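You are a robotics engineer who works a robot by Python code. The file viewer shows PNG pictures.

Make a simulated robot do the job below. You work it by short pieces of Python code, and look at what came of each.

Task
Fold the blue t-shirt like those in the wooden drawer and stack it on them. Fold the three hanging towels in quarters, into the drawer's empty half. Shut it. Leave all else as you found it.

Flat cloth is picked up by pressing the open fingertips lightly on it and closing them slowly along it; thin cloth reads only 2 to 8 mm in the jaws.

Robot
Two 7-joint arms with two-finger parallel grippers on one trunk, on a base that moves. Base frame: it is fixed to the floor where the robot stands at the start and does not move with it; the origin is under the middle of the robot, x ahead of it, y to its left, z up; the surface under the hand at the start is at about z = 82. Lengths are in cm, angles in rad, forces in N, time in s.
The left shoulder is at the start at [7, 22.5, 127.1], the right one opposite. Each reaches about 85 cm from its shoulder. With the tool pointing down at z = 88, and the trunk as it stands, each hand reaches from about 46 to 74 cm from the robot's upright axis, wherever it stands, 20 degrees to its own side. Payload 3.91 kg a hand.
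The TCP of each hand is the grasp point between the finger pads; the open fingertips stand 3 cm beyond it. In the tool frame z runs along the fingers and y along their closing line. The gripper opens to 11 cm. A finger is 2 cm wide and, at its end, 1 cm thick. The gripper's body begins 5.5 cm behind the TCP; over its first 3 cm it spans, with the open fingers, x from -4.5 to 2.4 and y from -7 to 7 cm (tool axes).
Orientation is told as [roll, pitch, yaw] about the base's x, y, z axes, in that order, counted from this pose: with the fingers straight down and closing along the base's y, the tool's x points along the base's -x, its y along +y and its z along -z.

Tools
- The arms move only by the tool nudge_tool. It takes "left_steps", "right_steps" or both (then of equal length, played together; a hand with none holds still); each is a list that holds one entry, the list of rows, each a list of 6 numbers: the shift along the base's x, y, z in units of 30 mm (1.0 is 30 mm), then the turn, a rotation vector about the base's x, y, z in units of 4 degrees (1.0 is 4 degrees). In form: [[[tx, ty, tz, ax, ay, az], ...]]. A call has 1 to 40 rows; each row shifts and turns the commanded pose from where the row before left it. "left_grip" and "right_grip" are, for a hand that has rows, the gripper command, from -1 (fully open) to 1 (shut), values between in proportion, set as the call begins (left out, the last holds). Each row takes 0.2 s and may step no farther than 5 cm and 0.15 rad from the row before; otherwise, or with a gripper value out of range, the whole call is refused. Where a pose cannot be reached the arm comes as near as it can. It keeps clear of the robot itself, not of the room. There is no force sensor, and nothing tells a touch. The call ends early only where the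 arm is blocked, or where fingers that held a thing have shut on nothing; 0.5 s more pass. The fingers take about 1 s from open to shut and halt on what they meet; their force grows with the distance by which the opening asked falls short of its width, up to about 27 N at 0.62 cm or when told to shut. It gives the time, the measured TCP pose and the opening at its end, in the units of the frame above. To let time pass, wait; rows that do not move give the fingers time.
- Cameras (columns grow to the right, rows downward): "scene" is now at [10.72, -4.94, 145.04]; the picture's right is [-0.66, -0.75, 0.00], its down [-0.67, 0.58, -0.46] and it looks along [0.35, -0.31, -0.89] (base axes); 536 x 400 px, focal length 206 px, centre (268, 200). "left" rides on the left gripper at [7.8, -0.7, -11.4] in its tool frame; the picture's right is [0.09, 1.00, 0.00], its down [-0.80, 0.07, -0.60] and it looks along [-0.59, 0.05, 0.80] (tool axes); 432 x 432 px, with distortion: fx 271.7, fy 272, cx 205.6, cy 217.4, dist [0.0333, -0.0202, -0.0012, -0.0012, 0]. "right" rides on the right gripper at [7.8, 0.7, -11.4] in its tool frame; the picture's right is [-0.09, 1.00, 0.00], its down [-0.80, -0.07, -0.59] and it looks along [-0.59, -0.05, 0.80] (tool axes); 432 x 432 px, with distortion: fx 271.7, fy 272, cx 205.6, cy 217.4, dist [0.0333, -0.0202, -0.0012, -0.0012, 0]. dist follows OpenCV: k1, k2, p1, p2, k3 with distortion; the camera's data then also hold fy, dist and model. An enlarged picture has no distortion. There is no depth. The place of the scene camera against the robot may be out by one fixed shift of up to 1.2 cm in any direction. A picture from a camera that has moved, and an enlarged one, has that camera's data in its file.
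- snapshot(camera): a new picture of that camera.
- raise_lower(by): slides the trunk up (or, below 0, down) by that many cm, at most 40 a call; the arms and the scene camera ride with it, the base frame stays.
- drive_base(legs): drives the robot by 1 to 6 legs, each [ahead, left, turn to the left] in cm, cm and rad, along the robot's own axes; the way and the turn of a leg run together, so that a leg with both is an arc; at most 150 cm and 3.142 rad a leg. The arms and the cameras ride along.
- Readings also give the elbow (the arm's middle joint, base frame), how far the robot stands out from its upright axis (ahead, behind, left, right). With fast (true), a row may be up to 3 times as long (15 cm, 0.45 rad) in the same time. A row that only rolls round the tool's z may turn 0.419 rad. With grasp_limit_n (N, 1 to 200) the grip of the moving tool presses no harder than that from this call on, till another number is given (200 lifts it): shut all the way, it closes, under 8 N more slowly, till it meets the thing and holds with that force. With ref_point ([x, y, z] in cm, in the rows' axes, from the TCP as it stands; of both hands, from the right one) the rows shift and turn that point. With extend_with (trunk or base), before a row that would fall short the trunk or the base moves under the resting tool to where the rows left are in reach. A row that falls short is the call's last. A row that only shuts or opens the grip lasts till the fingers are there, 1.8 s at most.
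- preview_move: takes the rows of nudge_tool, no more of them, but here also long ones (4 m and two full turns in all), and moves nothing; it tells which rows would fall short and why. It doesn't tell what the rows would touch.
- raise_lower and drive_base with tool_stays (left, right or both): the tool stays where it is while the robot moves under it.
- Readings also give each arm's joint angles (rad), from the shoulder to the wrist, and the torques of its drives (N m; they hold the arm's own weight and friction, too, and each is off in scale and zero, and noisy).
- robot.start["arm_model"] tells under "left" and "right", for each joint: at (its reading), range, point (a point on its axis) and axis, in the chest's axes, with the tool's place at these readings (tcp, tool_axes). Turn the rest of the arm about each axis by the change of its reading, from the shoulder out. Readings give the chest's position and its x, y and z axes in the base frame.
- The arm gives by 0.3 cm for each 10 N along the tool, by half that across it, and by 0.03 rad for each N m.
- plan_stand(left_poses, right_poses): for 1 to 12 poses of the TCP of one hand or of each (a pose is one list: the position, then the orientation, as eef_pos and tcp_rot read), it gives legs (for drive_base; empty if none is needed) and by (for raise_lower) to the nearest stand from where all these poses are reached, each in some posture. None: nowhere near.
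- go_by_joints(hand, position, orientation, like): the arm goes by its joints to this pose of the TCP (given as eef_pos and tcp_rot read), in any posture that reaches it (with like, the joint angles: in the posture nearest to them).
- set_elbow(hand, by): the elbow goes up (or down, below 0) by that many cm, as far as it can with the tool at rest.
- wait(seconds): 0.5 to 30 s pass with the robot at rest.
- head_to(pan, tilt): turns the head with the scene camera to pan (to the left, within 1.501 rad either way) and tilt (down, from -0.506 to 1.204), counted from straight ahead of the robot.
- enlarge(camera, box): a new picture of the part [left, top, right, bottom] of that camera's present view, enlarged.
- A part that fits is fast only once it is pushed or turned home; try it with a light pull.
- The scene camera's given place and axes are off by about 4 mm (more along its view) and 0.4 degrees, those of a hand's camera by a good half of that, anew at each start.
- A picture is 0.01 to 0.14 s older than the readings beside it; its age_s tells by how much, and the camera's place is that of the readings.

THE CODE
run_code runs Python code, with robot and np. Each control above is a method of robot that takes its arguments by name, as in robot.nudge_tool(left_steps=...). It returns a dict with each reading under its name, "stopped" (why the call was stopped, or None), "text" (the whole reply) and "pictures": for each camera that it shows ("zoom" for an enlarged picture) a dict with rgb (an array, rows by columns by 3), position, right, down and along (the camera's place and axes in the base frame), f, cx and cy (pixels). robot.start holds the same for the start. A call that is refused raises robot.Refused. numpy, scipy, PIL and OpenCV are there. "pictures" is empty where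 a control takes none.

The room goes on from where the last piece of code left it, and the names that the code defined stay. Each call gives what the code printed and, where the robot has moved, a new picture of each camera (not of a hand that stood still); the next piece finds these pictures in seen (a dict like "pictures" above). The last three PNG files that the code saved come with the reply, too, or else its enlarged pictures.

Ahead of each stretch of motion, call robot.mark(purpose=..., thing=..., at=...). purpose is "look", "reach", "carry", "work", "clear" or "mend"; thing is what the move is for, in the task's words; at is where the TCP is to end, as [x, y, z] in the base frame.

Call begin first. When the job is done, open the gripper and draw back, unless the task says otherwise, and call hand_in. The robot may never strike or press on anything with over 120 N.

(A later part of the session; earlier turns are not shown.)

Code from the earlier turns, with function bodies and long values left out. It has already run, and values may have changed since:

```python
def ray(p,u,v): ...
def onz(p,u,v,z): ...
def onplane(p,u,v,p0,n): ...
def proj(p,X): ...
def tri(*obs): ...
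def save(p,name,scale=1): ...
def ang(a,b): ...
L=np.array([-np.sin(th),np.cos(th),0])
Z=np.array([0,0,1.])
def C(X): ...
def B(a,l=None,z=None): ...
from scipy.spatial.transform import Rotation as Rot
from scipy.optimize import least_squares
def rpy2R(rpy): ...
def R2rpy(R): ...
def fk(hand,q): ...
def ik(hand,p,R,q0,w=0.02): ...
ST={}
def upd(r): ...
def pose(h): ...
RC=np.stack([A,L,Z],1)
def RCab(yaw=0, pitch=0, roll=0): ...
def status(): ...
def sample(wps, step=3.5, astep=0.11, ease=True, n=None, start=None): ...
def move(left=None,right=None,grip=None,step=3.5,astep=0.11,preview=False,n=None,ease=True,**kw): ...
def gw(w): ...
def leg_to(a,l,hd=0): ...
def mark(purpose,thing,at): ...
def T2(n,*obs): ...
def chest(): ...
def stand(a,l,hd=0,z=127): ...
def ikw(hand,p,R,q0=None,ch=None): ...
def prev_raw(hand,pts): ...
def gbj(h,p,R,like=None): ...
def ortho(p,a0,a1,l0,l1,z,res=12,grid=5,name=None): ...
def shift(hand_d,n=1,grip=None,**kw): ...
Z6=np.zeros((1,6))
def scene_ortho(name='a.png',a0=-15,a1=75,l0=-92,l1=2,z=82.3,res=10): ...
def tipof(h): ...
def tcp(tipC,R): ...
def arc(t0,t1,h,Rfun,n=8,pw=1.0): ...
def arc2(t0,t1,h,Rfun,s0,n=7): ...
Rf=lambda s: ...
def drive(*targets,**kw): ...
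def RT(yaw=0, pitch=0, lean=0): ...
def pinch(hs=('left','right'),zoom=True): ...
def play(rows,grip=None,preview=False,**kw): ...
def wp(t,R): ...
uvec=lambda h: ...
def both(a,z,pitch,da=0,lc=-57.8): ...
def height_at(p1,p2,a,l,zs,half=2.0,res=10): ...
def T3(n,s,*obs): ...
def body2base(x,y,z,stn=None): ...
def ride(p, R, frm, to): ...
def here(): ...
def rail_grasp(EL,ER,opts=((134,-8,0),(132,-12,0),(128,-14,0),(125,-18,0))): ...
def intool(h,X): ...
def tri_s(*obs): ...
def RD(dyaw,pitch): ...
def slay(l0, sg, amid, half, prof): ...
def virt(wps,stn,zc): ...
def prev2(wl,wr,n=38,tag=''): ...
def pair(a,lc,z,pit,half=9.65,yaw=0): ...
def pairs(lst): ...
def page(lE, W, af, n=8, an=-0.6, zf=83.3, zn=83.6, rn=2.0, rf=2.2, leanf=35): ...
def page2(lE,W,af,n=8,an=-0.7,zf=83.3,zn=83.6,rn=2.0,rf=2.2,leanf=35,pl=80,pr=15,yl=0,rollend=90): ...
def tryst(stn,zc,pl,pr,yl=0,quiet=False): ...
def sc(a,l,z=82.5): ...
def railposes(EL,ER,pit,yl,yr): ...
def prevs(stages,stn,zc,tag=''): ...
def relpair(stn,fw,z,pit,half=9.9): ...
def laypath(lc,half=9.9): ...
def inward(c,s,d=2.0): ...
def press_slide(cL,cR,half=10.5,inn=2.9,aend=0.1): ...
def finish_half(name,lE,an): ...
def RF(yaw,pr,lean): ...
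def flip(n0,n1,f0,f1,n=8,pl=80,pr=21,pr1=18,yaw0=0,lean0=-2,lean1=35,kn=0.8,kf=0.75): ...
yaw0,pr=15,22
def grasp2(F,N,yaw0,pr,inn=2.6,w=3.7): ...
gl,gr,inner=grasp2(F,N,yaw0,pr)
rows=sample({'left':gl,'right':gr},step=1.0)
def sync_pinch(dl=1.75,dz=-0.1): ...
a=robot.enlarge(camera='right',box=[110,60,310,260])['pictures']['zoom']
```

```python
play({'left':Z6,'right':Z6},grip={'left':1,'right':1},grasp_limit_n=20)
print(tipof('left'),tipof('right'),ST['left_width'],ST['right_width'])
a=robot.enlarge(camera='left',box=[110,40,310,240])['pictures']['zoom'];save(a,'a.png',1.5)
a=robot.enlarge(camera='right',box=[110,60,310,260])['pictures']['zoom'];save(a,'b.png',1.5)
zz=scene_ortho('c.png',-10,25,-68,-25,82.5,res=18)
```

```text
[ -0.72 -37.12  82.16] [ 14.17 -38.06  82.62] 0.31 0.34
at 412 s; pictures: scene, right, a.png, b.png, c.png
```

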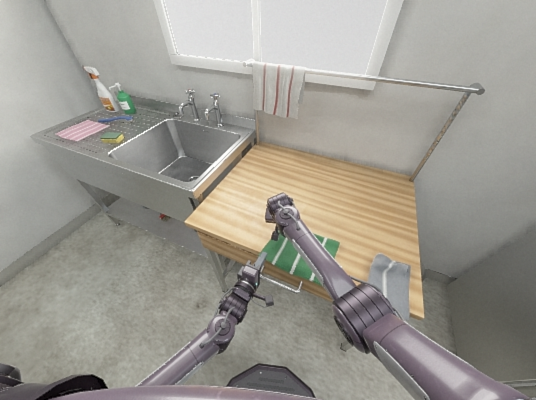

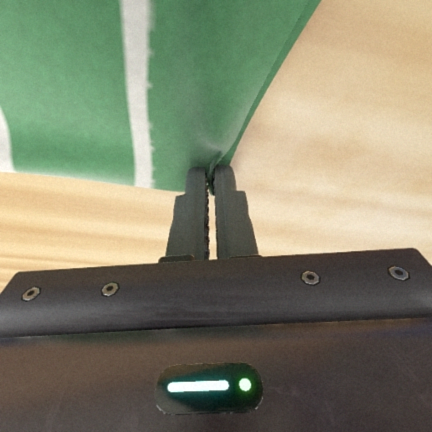

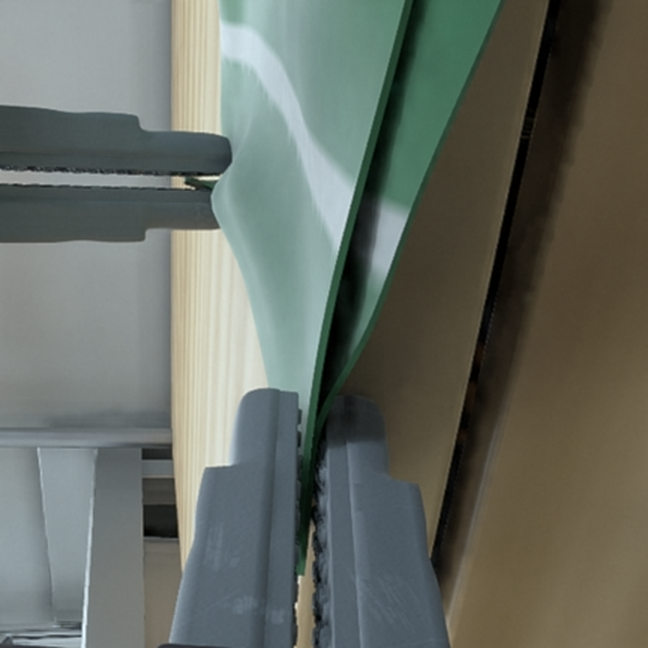

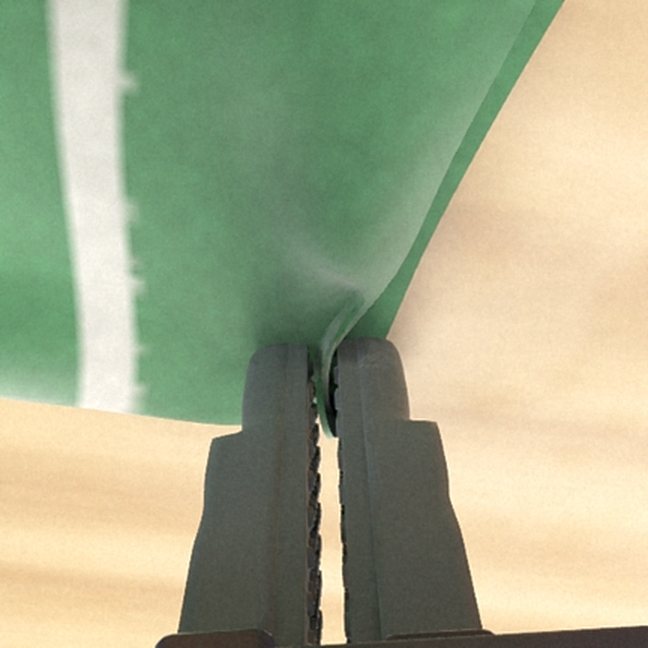

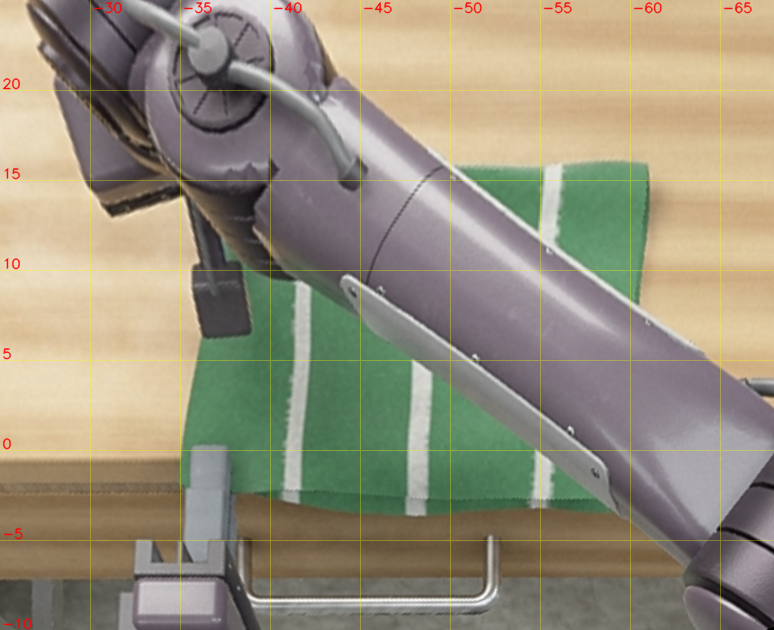

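```python
n0=tipof('left');f0=tipof('right')
wl,wr=flip(n0,(-0.75,-58.1,84.0),f0,(14.3,-59.2,84.2),pr=pr,yaw0=yaw0,lean1=44)
rows=sample({'left':wl[1:],'right':wr[1:]},step=2.0,astep=0.13)
t=play(rows,preview=True)['text']
if 'every row' in t:
    mark('work','green towel',wl[-1][0])
    play(rows,grip={'left':1,'right':1},grasp_limit_n=200)
    status();print(tipof('left'),tipof('right'))
    zz=scene_ortho('a.png',-10,25,-78,-35,83,res=18)
    a=robot.enlarge(camera='left',box=[90,0,330,240])['pictures']['zoom'];save(a,'b.png',1.5)
    pr_=robot.snapshot(camera='right')['pictures']['right'];save(pr_,'c.png',2)
```

```text
every row is in reach
left C [ -3.67 -58.13  84.28] z-ax [ 0.99 -0.   -0.17] y-ax [ 0.17 -0.    0.99] w 0.27 q [ 0.22  0.01 -1.54  1.15  1.08 -0.19 -1.09] elb [-41.74 -34.85 100.8 ]
right C [ 13.37 -61.23  85.89] z-ax [ 0.31  0.66 -0.69] y-ax [-0.    0.72  0.69] w 0.2 q [ 0.23  0.27  0.15  1.3  -1.11 -0.56  1.39] elb [-23.79 -83.1  102.4 ]
base [-48.5  -58.77] hd 18.2 chest z 130.08 t 419.4 stopped None
[ -0.71 -58.14  83.78] [ 14.29 -59.25  83.83]
at 419 s; pictures: scene, right, left, a.png, b.png, c.png
```

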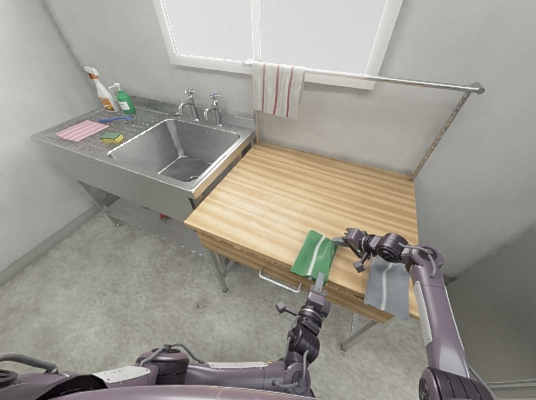

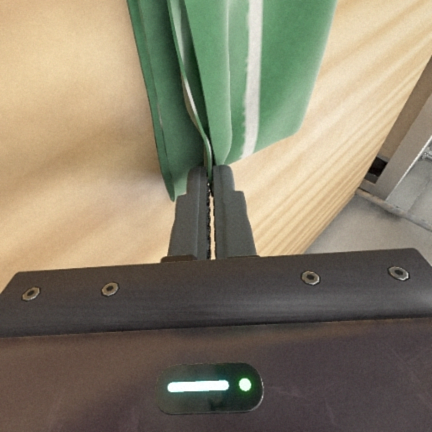

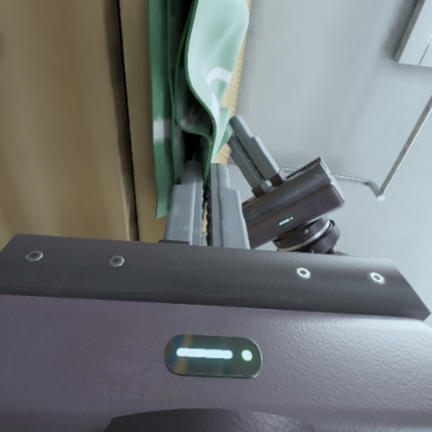

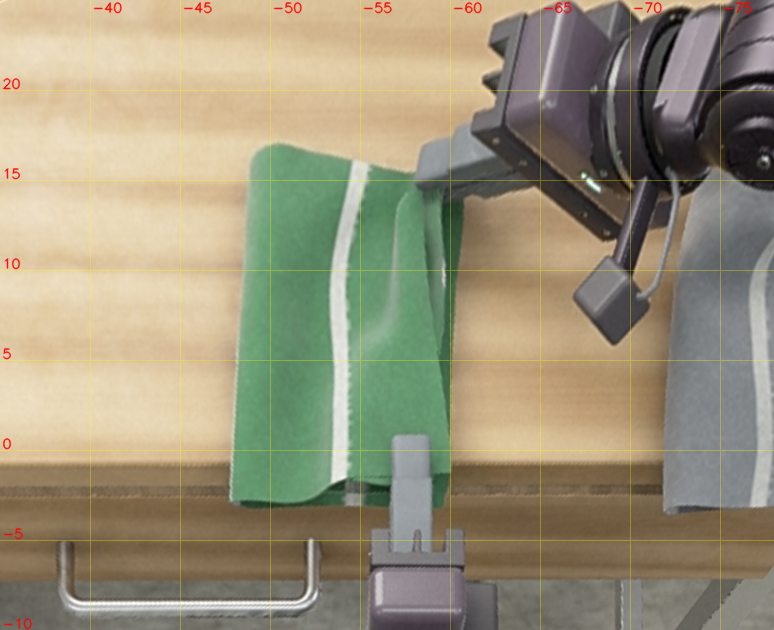

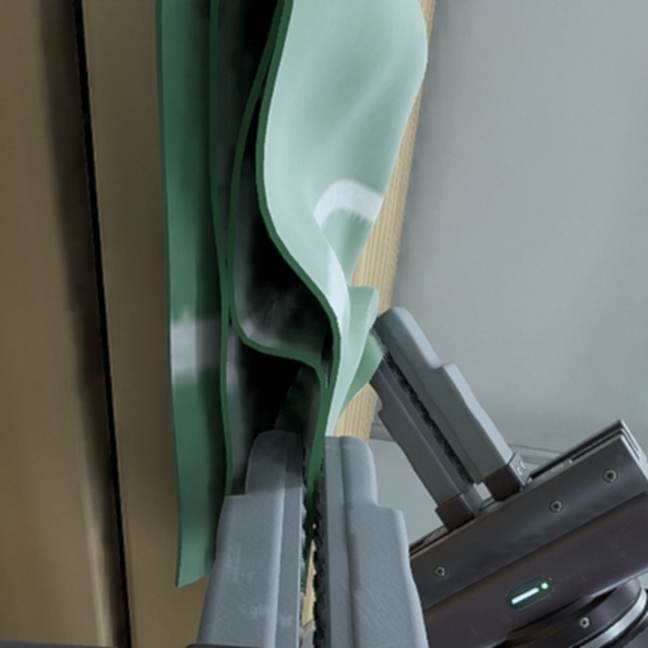

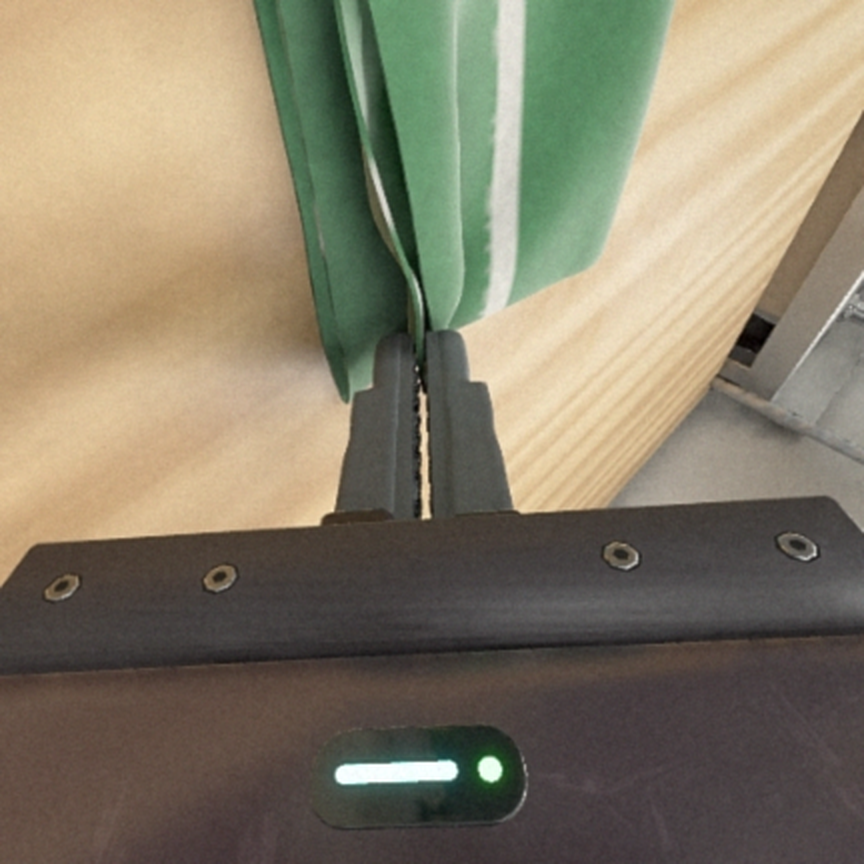

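```python
def finish_quarter(name,dfar,dnear):
    mark('work',name,pose('right')[0]+dfar*L)
    shift({'left':dnear*L,'right':dfar*L},2)
    tl,tr=tipof('left'),tipof('right')
    gl=[wp((-3.5,tl[1],83.9),RCab(0,80,90)),wp((-7.5,tl[1]+0.5,84.8),RCab(0,78,84))]
    gr=[wp((tr[0],tr[1]-1.9,84.9),RT(0,18,44)),wp((tr[0]-0.4,tr[1]-2.8,88.8),RT(0,20,38))]
    rows=sample({'left':gl,'right':gr},step=1.6,astep=0.08)
    if 'every row' in play(rows,preview=True)['text']:
        mark('clear',name,gr[-1][0])
        play({'left':Z6,'right':Z6},grip={'left':gw(1.4),'right':gw(1.3)})
        play(rows)
finish_quarter('green towel',-1.2,-0.2)
zz=scene_ortho('a.png',-10,25,-90,-40,83,res=18)
pl_=robot.snapshot(camera='left')['pictures']['left'];save(pl_,'b.png',2)
pr_=robot.snapshot(camera='right')['pictures']['right'];save(pr_,'c.png',2)
```

```text
every row is in reach
at 423 s; pictures: scene, right, left, a.png, b.png, c.png
```

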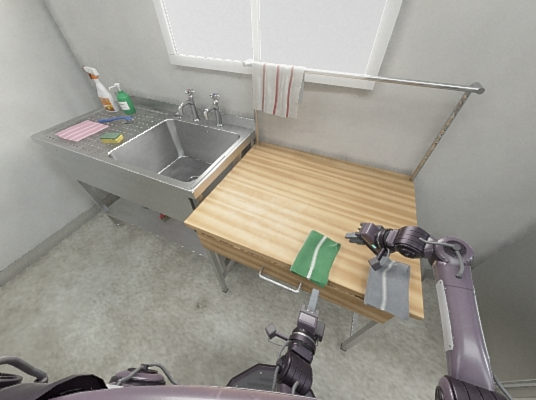

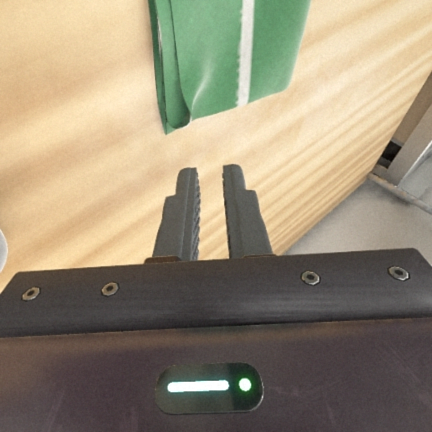

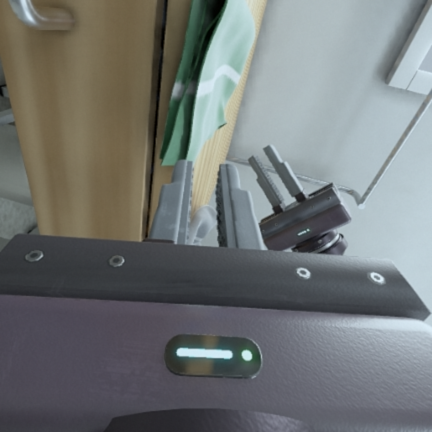

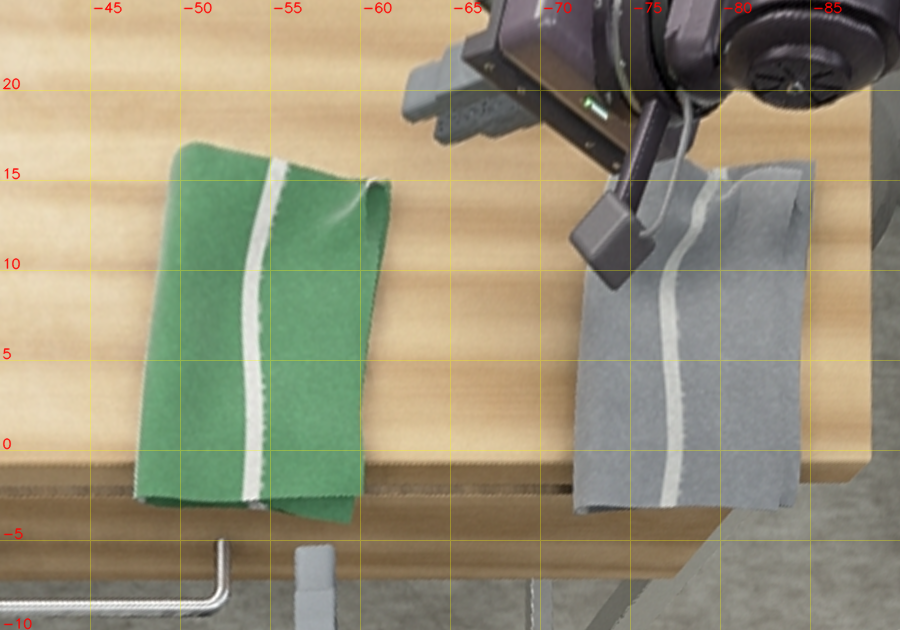

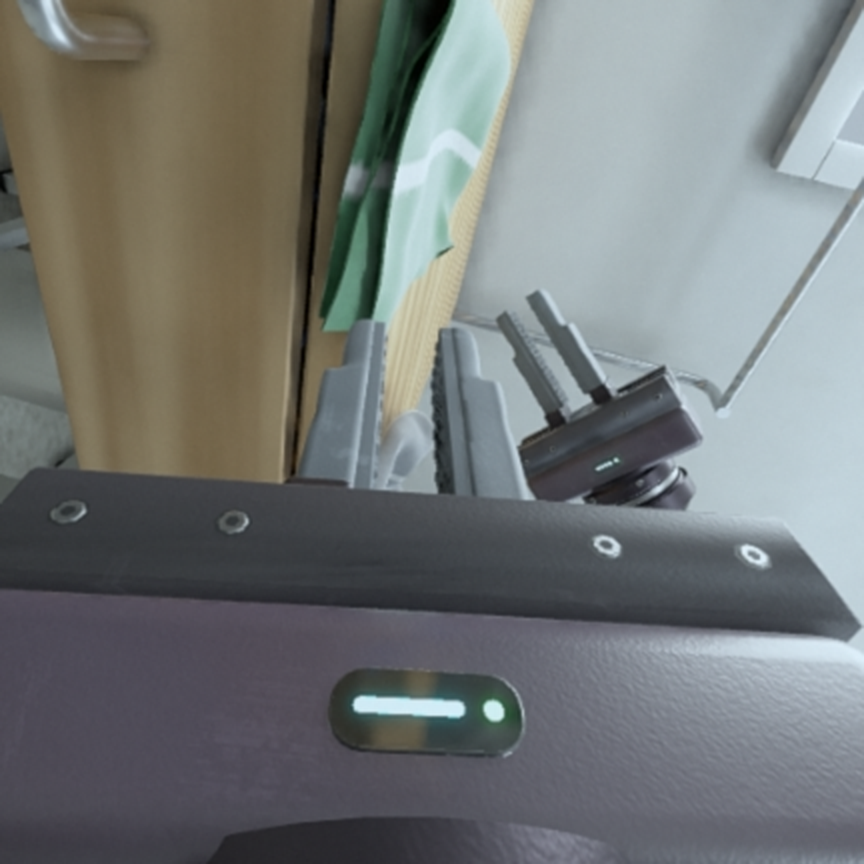

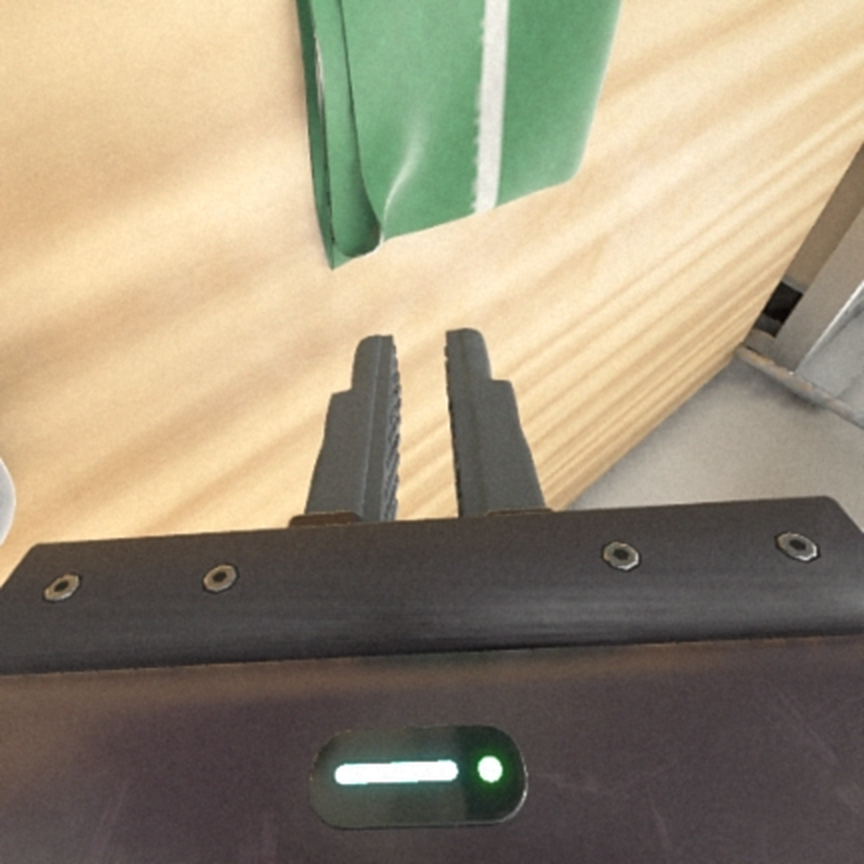

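```python
ELw=(58.4,-6.0,107.6);ERw=(59.1,-24.8,106.8);lcw=-15.4
h0=here()
for stn in [(-12,-33,14),(-11,-35,16),(-13,-32,12)]:
    for yl,yr in ((0,0),(4,8),(8,12)):
        a,b=railposes(ELw,ERw,134,yl,yr)
        pre=relpair(stn,64,107,112,half=9.4);mid=relpair(stn,55,100,85)
        back=[pair(53,lcw,112,120,9.4,yaw=5),relpair(stn,62,118,102,9.4),relpair(stn,59,123,85,9.4)]
        wl=[mid[0],pre[0]]+a+[p[0] for p in back];wr=[mid[1],pre[1]]+b+[p[1] for p in back]
        prev2(virt(wl,stn,130),virt(wr,stn,130),tag=str((stn,yl,yr)))
```

```text
((-12, -33, 14), 0, 0) 38 right hand would fall short: row 30 (row 30: the arm would meet the robot's body; short by 1.4 cm and 0.105 rad
((-12, -33, 14), 4, 8) 20 right hand would fall short: row 16 (row 16: the arm would meet the robot's body; short by 2.4 cm and 0.052 rad
((-12, -33, 14), 8, 12) 36 right hand would fall short: row 29 (row 29: the arm would meet the robot's body; short by 1.9 cm and 0.035 rad
((-11, -35, 16), 0, 0) 38 right hand would fall short: row 30 (row 30: the arm would meet the robot's body; short by 1.3 cm and 0.122 rad
((-11, -35, 16), 4, 8) 38 right hand would fall short: row 30 (row 30: the arm would meet the robot's body; short by 0.7 cm and 0.052 rad
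((-11, -35, 16), 8, 12) 37 right hand would fall short: row 29 (row 29: the arm would meet the robot's body; short by 0.3 cm and 0.017 rad
((-13, -32, 12), 0, 0) 36 right hand would fall short: row 28, 29 (row 28: the arm would meet the robot's body; short by 0.7 cm and 0.052 rad
((-13, -32, 12), 4, 8) 20 right hand would fall short: row 16 (row 16: the arm would meet the robot's body; short by 3.1 cm and 0.07 rad
((-13, -32, 12), 8, 12) 36 right hand would fall short: row 29 (row 29: the arm would meet the robot's body; short by 3.0 cm and 0.052 rad
at 423 s; pictures: scene
```

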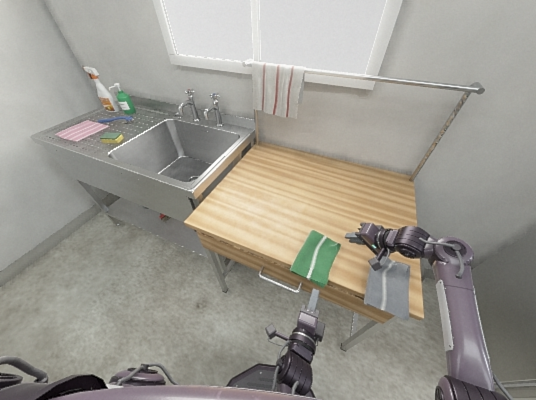

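```python
for stn in [(-12,-32.5,17),(-10,-34,18),(-11,-33.5,20)]:
    print('leg dist',np.hypot(stn[0]-2.5,stn[1]+3.2).round(1))
    for pit,yl,yr in ((134,0,8),(134,6,14),(129,4,10)):
        a,b=railposes(ELw,ERw,pit,yl,yr)
        pre=pair(50,lcw,106,112,9.4,yaw=8);mid=relpair(stn,55,100,85)
        back=[pair(53,lcw,112,120,9.4,yaw=5),pair(48,lcw-1,118,102,9.4,yaw=10),pair(45,lcw-2,123,85,9.4,yaw=12)]
        wl=[mid[0],pre[0]]+a+[p[0] for p in back];wr=[mid[1],pre[1]]+b+[p[1] for p in back]
        prev2(virt(wl,stn,130),virt(wr,stn,130),n=40,tag=str((stn,pit,yl,yr)))
```

```text
leg dist 32.7
((-12, -32.5, 17), 134, 0, 8) 36 every row is in reach
((-12, -32.5, 17), 134, 6, 14) 36 every row is in reach
((-12, -32.5, 17), 129, 4, 10) 35 every row is in reach
leg dist 33.2
((-10, -34, 18), 134, 0, 8) 36 every row is in reach
((-10, -34, 18), 134, 6, 14) 37 every row is in reach
((-10, -34, 18), 129, 4, 10) 35 every row is in reach
leg dist 33.2
((-11, -33.5, 20), 134, 0, 8) 36 every row is in reach
((-11, -33.5, 20), 134, 6, 14) 37 every row is in reach
((-11, -33.5, 20), 129, 4, 10) 39 every row is in reach
at 423 s; pictures: scene
```

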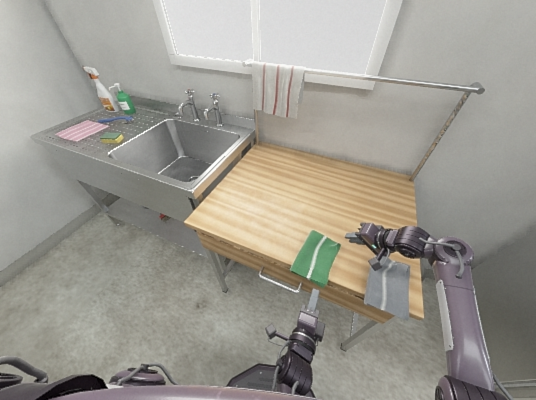

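```python
SW=(-12,-33,18);h0=here()
pre=pair(50,lcw,106,112,9.4,yaw=8)
pre0=[ride(*p,SW,h0) for p in pre];print([C(p[0]) for p in pre0])
gl=[wp((-7.5,-53,91),RCab(2,80,45)),wp((1,-42,100),RCab(6,94,-30)),pre0[0]]
gr=[wp((14,-61,94),RCab(4,40,-15)),wp((15,-56,101),RCab(6,75,-55)),pre0[1]]
rows=sample({'left':gl,'right':gr},step=4,astep=0.14)
t=play(rows,preview=True)['text'];print(len(rows['left']))
if 'every row' in t:
    mark('reach','white towel',B(47,-15.4,105))
    play(rows,grip={'left':gw(5),'right':gw(5)})
    drive(SW)
    status()
```

```text
[array([  9.33, -32.02, 104.88]), array([ 12.03, -50.62, 104.88])]
every row is in reach
28
left C [ 46.43  -6.77 104.96] z-ax [0.92 0.13 0.37] y-ax [ 0.37  0.05 -0.93] w 4.96 q [ 0.23  0.23 -0.73  1.45  0.62  0.29  1.91] elb [ -5.3   -1.78 101.7 ]
right C [ 48.99 -25.39 104.98] z-ax [0.92 0.12 0.38] y-ax [ 0.37  0.06 -0.93] w 5.0 q [ 1.6   0.1  -2.57  1.56 -0.37 -1.93  1.36] elb [ 31.63 -44.96 129.2 ]
base [-11.29 -33.35] hd 18.3 chest z 130.07 t 432.9 stopped None
at 433 s; pictures: scene, right, left
```

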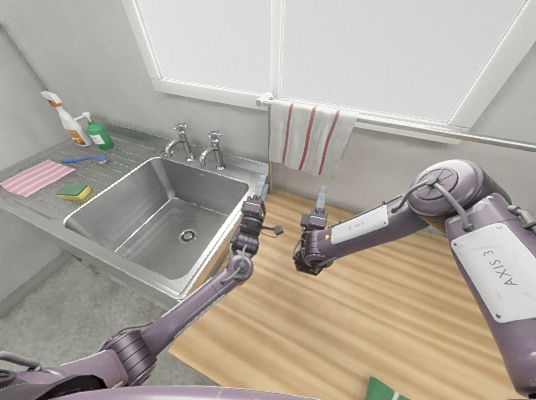

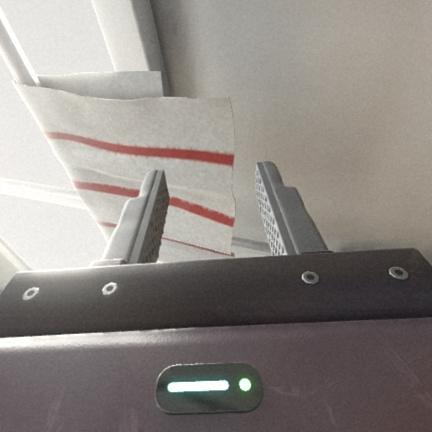

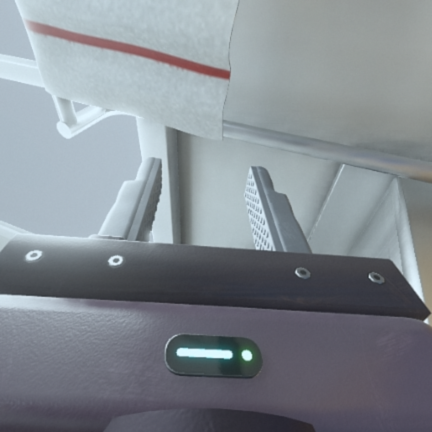

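```python
zs=robot.enlarge(camera='scene',box=[255,95,375,185])['pictures']['zoom'];save(zs,'a.png',2)
zl=robot.enlarge(camera='left',box=[130,20,290,180])['pictures']['zoom'];save(zl,'b.png',2)
zr=robot.enlarge(camera='right',box=[130,60,290,220])['pictures']['zoom'];save(zr,'c.png',2)
```

```text
at 433 s; pictures: a.png, b.png, c.png
```

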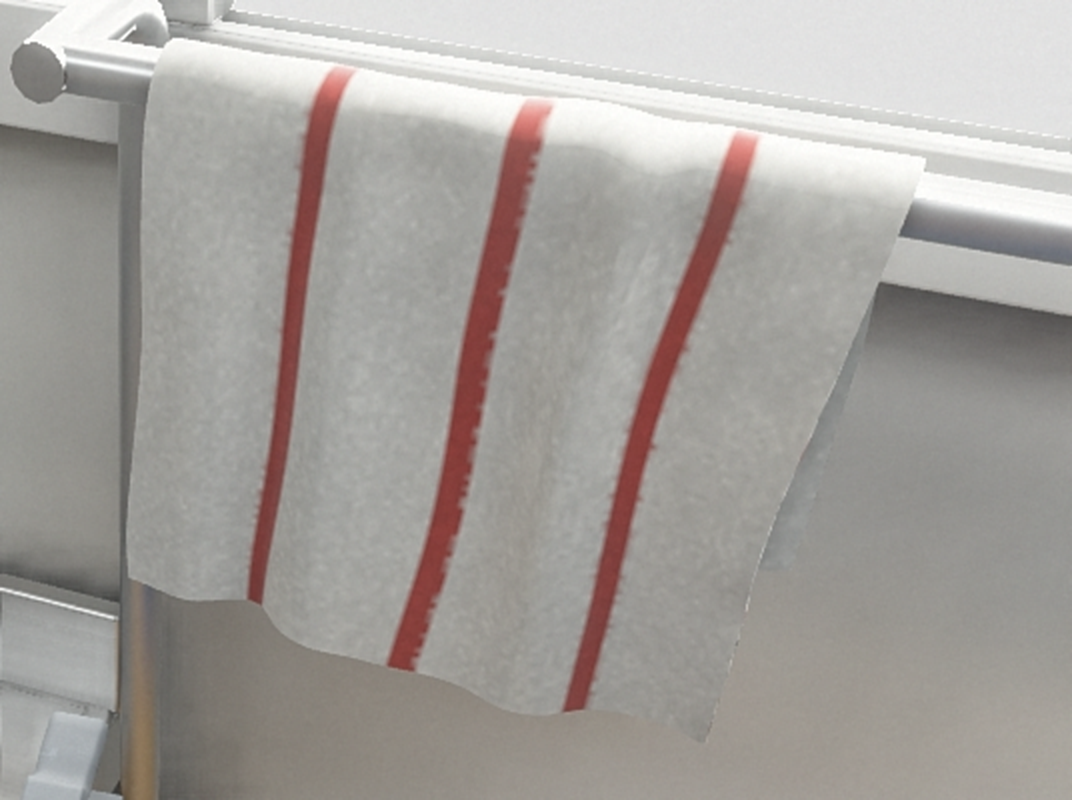

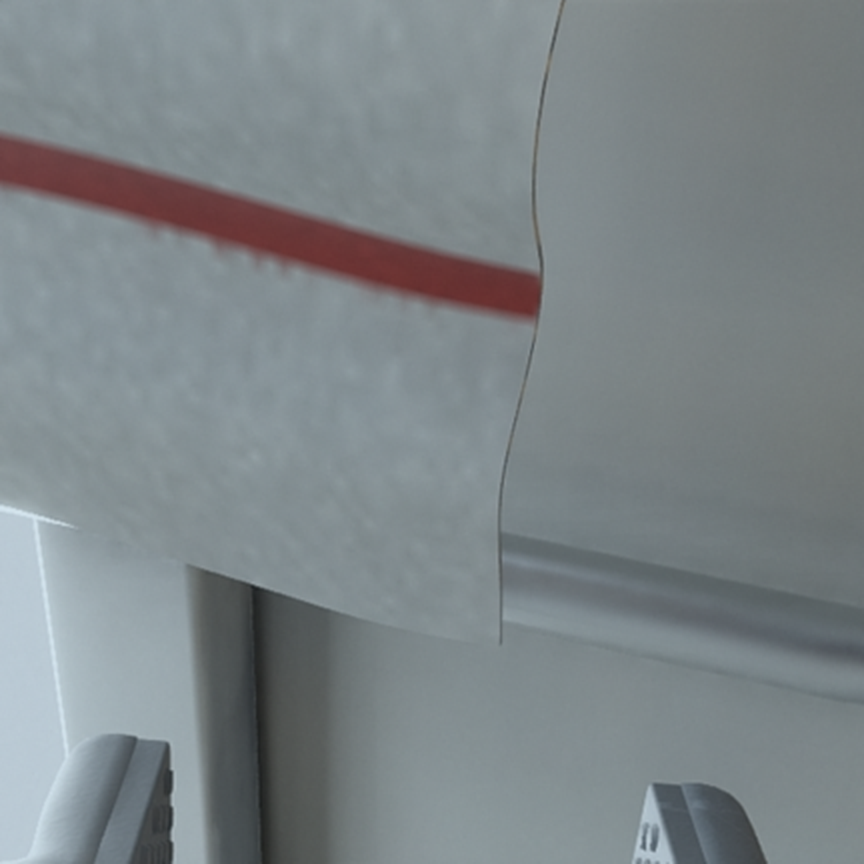

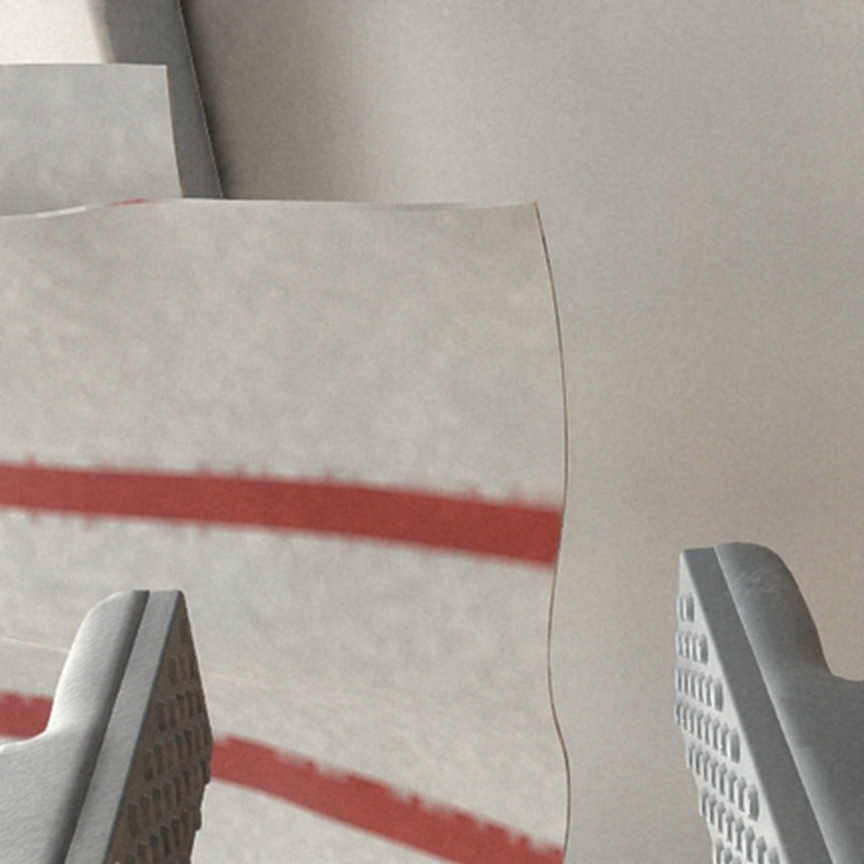

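```python
cL=T2('L',(zs,127,576),(zl,501,644));sL=T2('stripeL',(zs,255,602),(zl,540,297))
cR=T2('R',(zs,706,743),(zr,536,201));sR=T2('stripeR',(zs,574,711),(zr,560,538))
EL=inward(cL,sL);ER=inward(cR,sR);print(EL,ER)
for pit,yl,yr in ((134,0,8),(130,4,10)):
    a,b=railposes(EL,ER,pit,yl,yr)
    print(pit,yl,yr);play(sample({'left':a,'right':b},step=2.0,astep=0.1),preview=True)
a,b=railposes(EL,ER,134,0,6)
qd=np.array([0.4,0.1,-0.7,1.2,0.9,0.4,-1.1])
for nm,p in(('now',pose('right')),('appr',b[0]),('grasp',b[1])):
    q,e,er,el=ikw('right',*p,q0=qd);print(nm,q,round(e,2),round(er,3),el)
```

```text
L [ 58.18  -3.85 108.04] [0.07 0.07]
stripeL [ 58.58  -9.11 108.02] [0.05 0.05]
R [ 58.79 -26.94 106.72] [0.09 0.09]
stripeR [ 58.6  -21.95 106.73] [0. 0.]
[ 58.33  -5.84 108.03] [ 58.72 -24.94 106.72]
134 0 8
right hand would fall short: row 4, 5 (row 4: joint 3, 6 at its end (1 is at the shoulder); short by 1.1 cm and 0.087 rad; another posture of the arm reaches the last pose; with extend_with the robot looks for a place from which the rows are in reach)
130 4 10
right hand would fall short: row 4 (row 4: joint 3, 6 at its end (1 is at the shoulder); short by 0.5 cm and 0.052 rad; another posture of the arm reaches the last pose; with extend_with the robot looks for a place from which the rows are in reach)
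now [ 0.19  0.14 -0.79  1.45  1.01  0.24 -1.35] 0.0 0.0 [ 10.12 -52.72 101.07]
appr [ 0.43 -0.18 -0.35  0.74  0.93  1.05 -1.17] 0.0 0.0 [ 13.76 -42.05 104.18]
grasp [ 0.52 -0.16 -0.38  0.71  0.92  0.96 -1.17] 0.0 0.0 [ 16.14 -41.92 105.4 ]
at 433 s; pictures: scene
```

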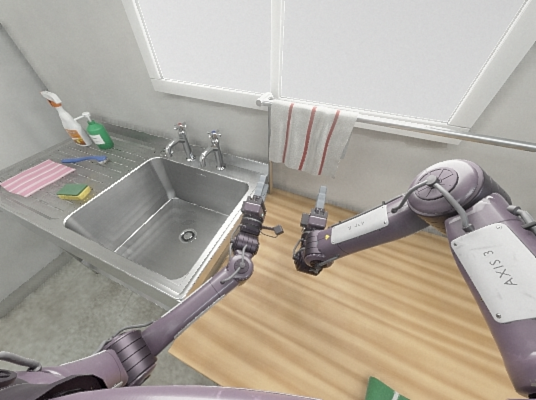

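```python
c,Rc=chest()
q0=np.array(ST['right_joint angles']);q1=ikw('right',*b[0],q0=qd)[0]
for s in np.linspace(0,1,9):
    p,R,P=fk('right',q0+(q1-q0)*s);p=Rc@p+c;R=Rc@R
    print(round(s,2),C(p+3*R[:,2]),RC.T@R[:,2],'wrist',C(Rc@P[6]+c))
```

```text
0.0 [ 51.37 -24.92 106.33] [0.92 0.12 0.38] wrist [ 36.25 -26.91 100.04]
0.12 [ 49.24 -14.49  98.68] [ 0.98  0.17 -0.05] wrist [ 33.   -17.27  99.52]
0.25 [44.65 -2.46 96.2 ] [ 0.85  0.39 -0.34] wrist [ 30.59  -8.98 101.87]
0.38 [ 41.46   7.68 100.36] [ 0.66  0.67 -0.35] wrist [ 30.63  -3.32 106.2 ]
0.5 [ 42.86  12.25 108.49] [ 0.55  0.83 -0.12] wrist [ 33.78  -1.39 110.4 ]
0.62 [ 48.71   9.33 115.49] [0.58 0.79 0.21] wrist [ 39.11  -3.63 112.02]
0.75 [ 55.44  -0.21 117.3 ] [0.68 0.56 0.47] wrist [ 44.27  -9.53 109.51]
0.88 [ 58.65 -13.1  113.26] [0.73 0.28 0.62] wrist [ 46.59 -17.73 103.  ]
1.0 [ 56.09 -25.28 105.6 ] [0.72 0.08 0.69] wrist [ 44.29 -26.52  94.14]
at 433 s; pictures: none, as the robot has not moved
```

```python
def selfmotion(h,p,R,q0,zs_):
    c,Rc=chest();pp=Rc.T@(p-c);RR=Rc.T@R;q=np.array(q0,float);out=[]
    for zt in zs_:
        def f(x):
            a,b_,P=fk(h,x)
            return np.concatenate([a-pp,20*Rot.from_matrix(b_@RR.T).as_rotvec(),[0.3*((Rc@P[3]+c)[2]-zt)],0.01*(x-q)])
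        q=least_squares(f,q,max_nfev=100).x;out.append(q)
        print(zt,np.round(q,2),C(Rc@fk(h,q)[2][3]+c))
    return out
_=selfmotion('right',*pose('right'),q0,np.arange(128,100,-2.5))
```

```text
128.0 [ 1.55  0.13 -2.49  1.52 -0.58 -1.94  1.51] [ 31.69 -45.51 128.  ]
125.5 [ 1.46  0.17 -2.33  1.47 -0.93 -2.    1.74] [ 31.65 -46.67 125.5 ]
123.0 [ 1.37  0.2  -2.19  1.4  -1.2  -2.07  1.91] [ 31.29 -47.52 123.  ]
120.5 [ 1.27  0.23 -2.04  1.34 -1.41 -2.18  2.03] [ 30.67 -48.33 120.5 ]
118.0 [ 1.17  0.25 -1.88  1.28 -1.58 -2.31  2.11] [ 29.79 -49.11 118.  ]
115.5 [ 1.06  0.26 -1.71  1.22 -1.72 -2.46  2.16] [ 28.61 -49.78 115.5 ]
113.0 [ 0.95  0.26 -1.51  1.17 -1.84 -2.62  2.17] [ 27.08 -50.21 113.  ]
110.5 [ 0.83  0.23 -1.29  1.11 -1.96 -2.82  2.16] [ 25.14 -50.21 110.5 ]
108.0 [ 0.7   0.18 -1.02  1.05 -2.1  -3.06  2.12] [ 22.62 -49.46 108.  ]
105.5 [ 0.56  0.02 -0.6   0.92 -2.34 -3.44  1.96] [ 18.72 -46.45 105.5 ]
103.0 [ 0.51 -0.08 -0.39  0.86 -2.49 -3.63  1.82] [ 17.02 -44.32 105.03]
100.5 [ 0.5  -0.08 -0.38  0.88 -2.51 -3.62  1.81] [ 16.79 -44.38 104.88]
at 433 s; pictures: none, as the robot has not moved
```

```python
def railpose(E,pit,yaw,off=(0.6,0,2.0)):
    R=RCab(yaw,pit,-90);g=tcp(np.array(E)+off,R);return [(g-4.5*R[:,2],R),(g,R)]
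for pit,yr in ((127,8),(124,8),(124,16),(127,16),(120,8)):
    a=railpose(EL,134,0);b=railpose(ER,pit,yr,(0.85,0,2.0))
    r1=sample({'left':a,'right':b},step=2.0,astep=0.1)
    back=[pair(53,lcw,112,116,9.55,yaw=5),pair(48,lcw-1,118,100,9.55,yaw=10),pair(45,lcw-2,123,82,9.55,yaw=12)]
    r2=sample({'left':[p[0] for p in back],'right':[p[1] for p in back]},step=3,astep=0.12,start={'left':a[1],'right':b[1]})
    print(pit,yr,len(r1['left']),len(r2['left']),end=' ');play({h:np.vstack([r1[h],r2[h]]) for h in r1},preview=True)
```

```text
127 8 8 10 every row is in reach
124 8 8 10 every row is in reach
124 16 8 10 right hand would fall short: row 8 (row 8: joint 3, 5 at its end (1 is at the shoulder); short by 0.8 cm and 0.0 rad; another posture of the arm reaches the last pose; with extend_with the robot looks for a place from which the rows are in reach)
127 16 8 10 right hand would fall short: row 5 (row 5: joint 3, 6 at its end (1 is at the shoulder); short by 1.1 cm and 0.07 rad; another posture of the arm reaches the last pose; with extend_with the robot looks for a place from which the rows are in reach)
120 8 8 10 every row is in reach
at 433 s; pictures: scene
```

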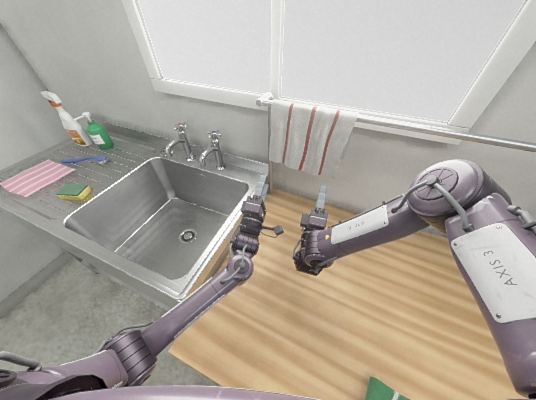

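```python
a=railpose(EL,134,0);b=railpose(ER,126,7,(0.85,0,2.0))
r1=sample({'left':a,'right':b},step=2.0,astep=0.1)
if 'every row' in play(r1,preview=True)['text']:
    mark('reach','white towel',a[1][0])
    play(r1)
    status();print(tipof('left'),tipof('right'))
    z_=robot.enlarge(camera='left',box=[100,60,320,280])['pictures']['zoom'];save(z_,'a.png',1.5)
    z_=robot.enlarge(camera='right',box=[100,60,320,280])['pictures']['zoom'];save(z_,'b.png',1.5)
```

```text
every row is in reach
left C [ 57.11  -5.78 107.67] z-ax [0.72 0.   0.7 ] y-ax [ 0.7  -0.   -0.72] w 4.96 q [ 0.77 -0.18 -0.4   0.37  0.45  1.15  2.03] elb [ 11.27  -8.64 110.3 ]
right C [ 57.23 -25.11 106.77] z-ax [0.8  0.1  0.59] y-ax [ 0.58  0.07 -0.81] w 5.0 q [ 1.41 -0.02 -2.54  0.98 -0.96 -1.89  1.96] elb [ 29.79 -41.64 123.7 ]
base [-11.28 -33.35] hd 18.3 chest z 130.02 t 435.6 stopped None
[ 59.27  -5.77 109.76] [ 59.64 -24.81 108.53]
at 436 s; pictures: scene, right, left, a.png, b.png
```

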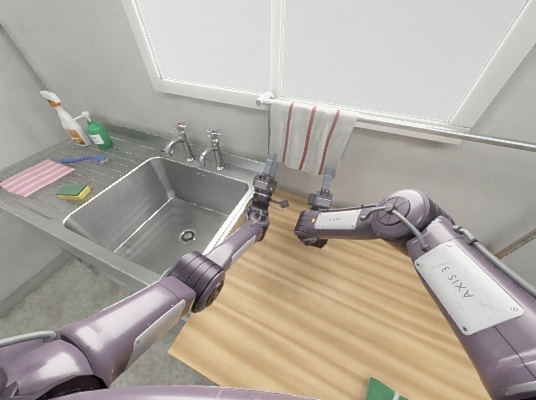

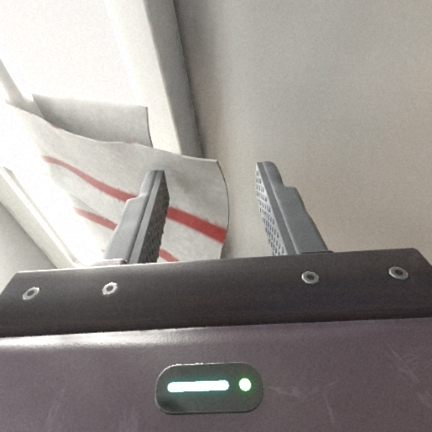

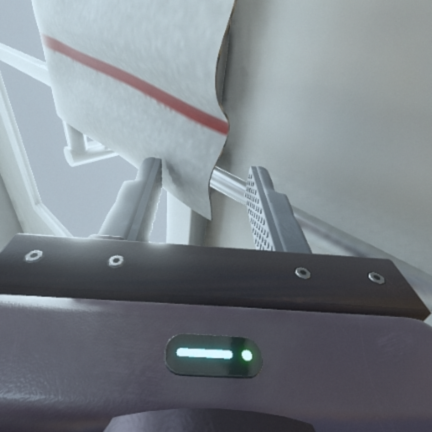

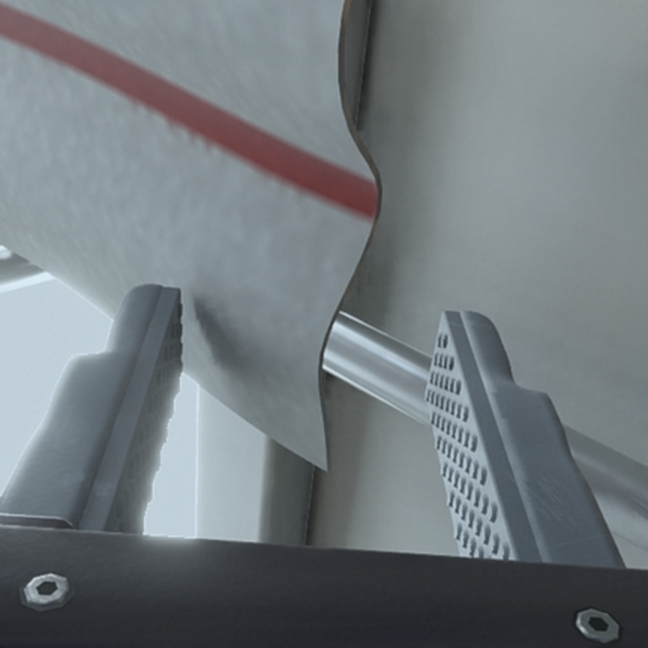

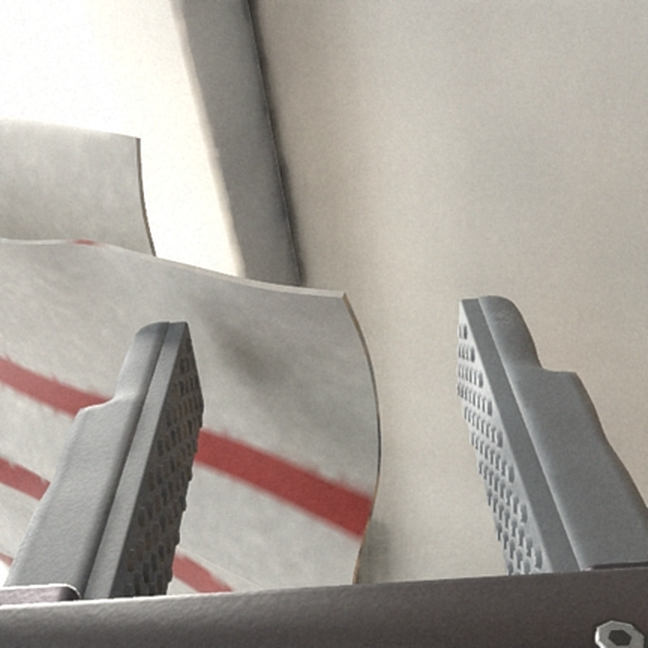

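```python
mark('reach','white towel',pose('left')[0])
play({'left':Z6,'right':Z6},grip={'left':1,'right':1},grasp_limit_n=200)
print(ST['left_width'],ST['right_width'])
z_=robot.enlarge(camera='left',box=[100,60,320,280])['pictures']['zoom'];save(z_,'a.png',1.5)
z_=robot.enlarge(camera='right',box=[100,60,320,280])['pictures']['zoom'];save(z_,'b.png',1.5)
back=[pair(53,lcw,112,116,9.6,yaw=4),pair(48,lcw-1,118,98,9.6,yaw=4),pair(45,lcw-2.5,123,78,9.6,yaw=4)]
rows=sample({'left':[p[0] for p in back],'right':[p[1] for p in back]},step=3,astep=0.12)
play(rows,preview=True)
SF=(-46.5,-33,19)
gl,gr=pairs([pair(9.5,-20,119.5,76,9.7),pair(12,-20.3,115.7,74,9.7),pair(18,-20.3,108.7,70,9.7),pair(24.5,-20.3,100.5,66,9.7),pair(24,-20.3,96.8,62,9.7),pair(20.5,-20.3,91,52,9.9),pair(14,-20.3,84,42,10),pair(0,-20.3,82.7,42,10),pair(-1,-20.3,83.3,55,10)])
prev2([p[0] for p in back]+virt(gl,SF,130),[p[1] for p in back]+virt(gr,SF,130),n=40)
```

```text
0.2 0.2
right hand would fall short: row 9, 10 (row 9: the arm would meet the robot's body; short by 1.1 cm and 0.052 rad; the last pose is in reach with the trunk moved by -5.0 cm; with extend_with the robot looks for a place from which the rows are in reach)
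 25 right hand would fall short: row 7, 8, 9 (row 7: the arm would meet the robot's body; short by 0.3 cm and 0.017 rad
at 437 s; pictures: scene, right, left, a.png, b.png
```

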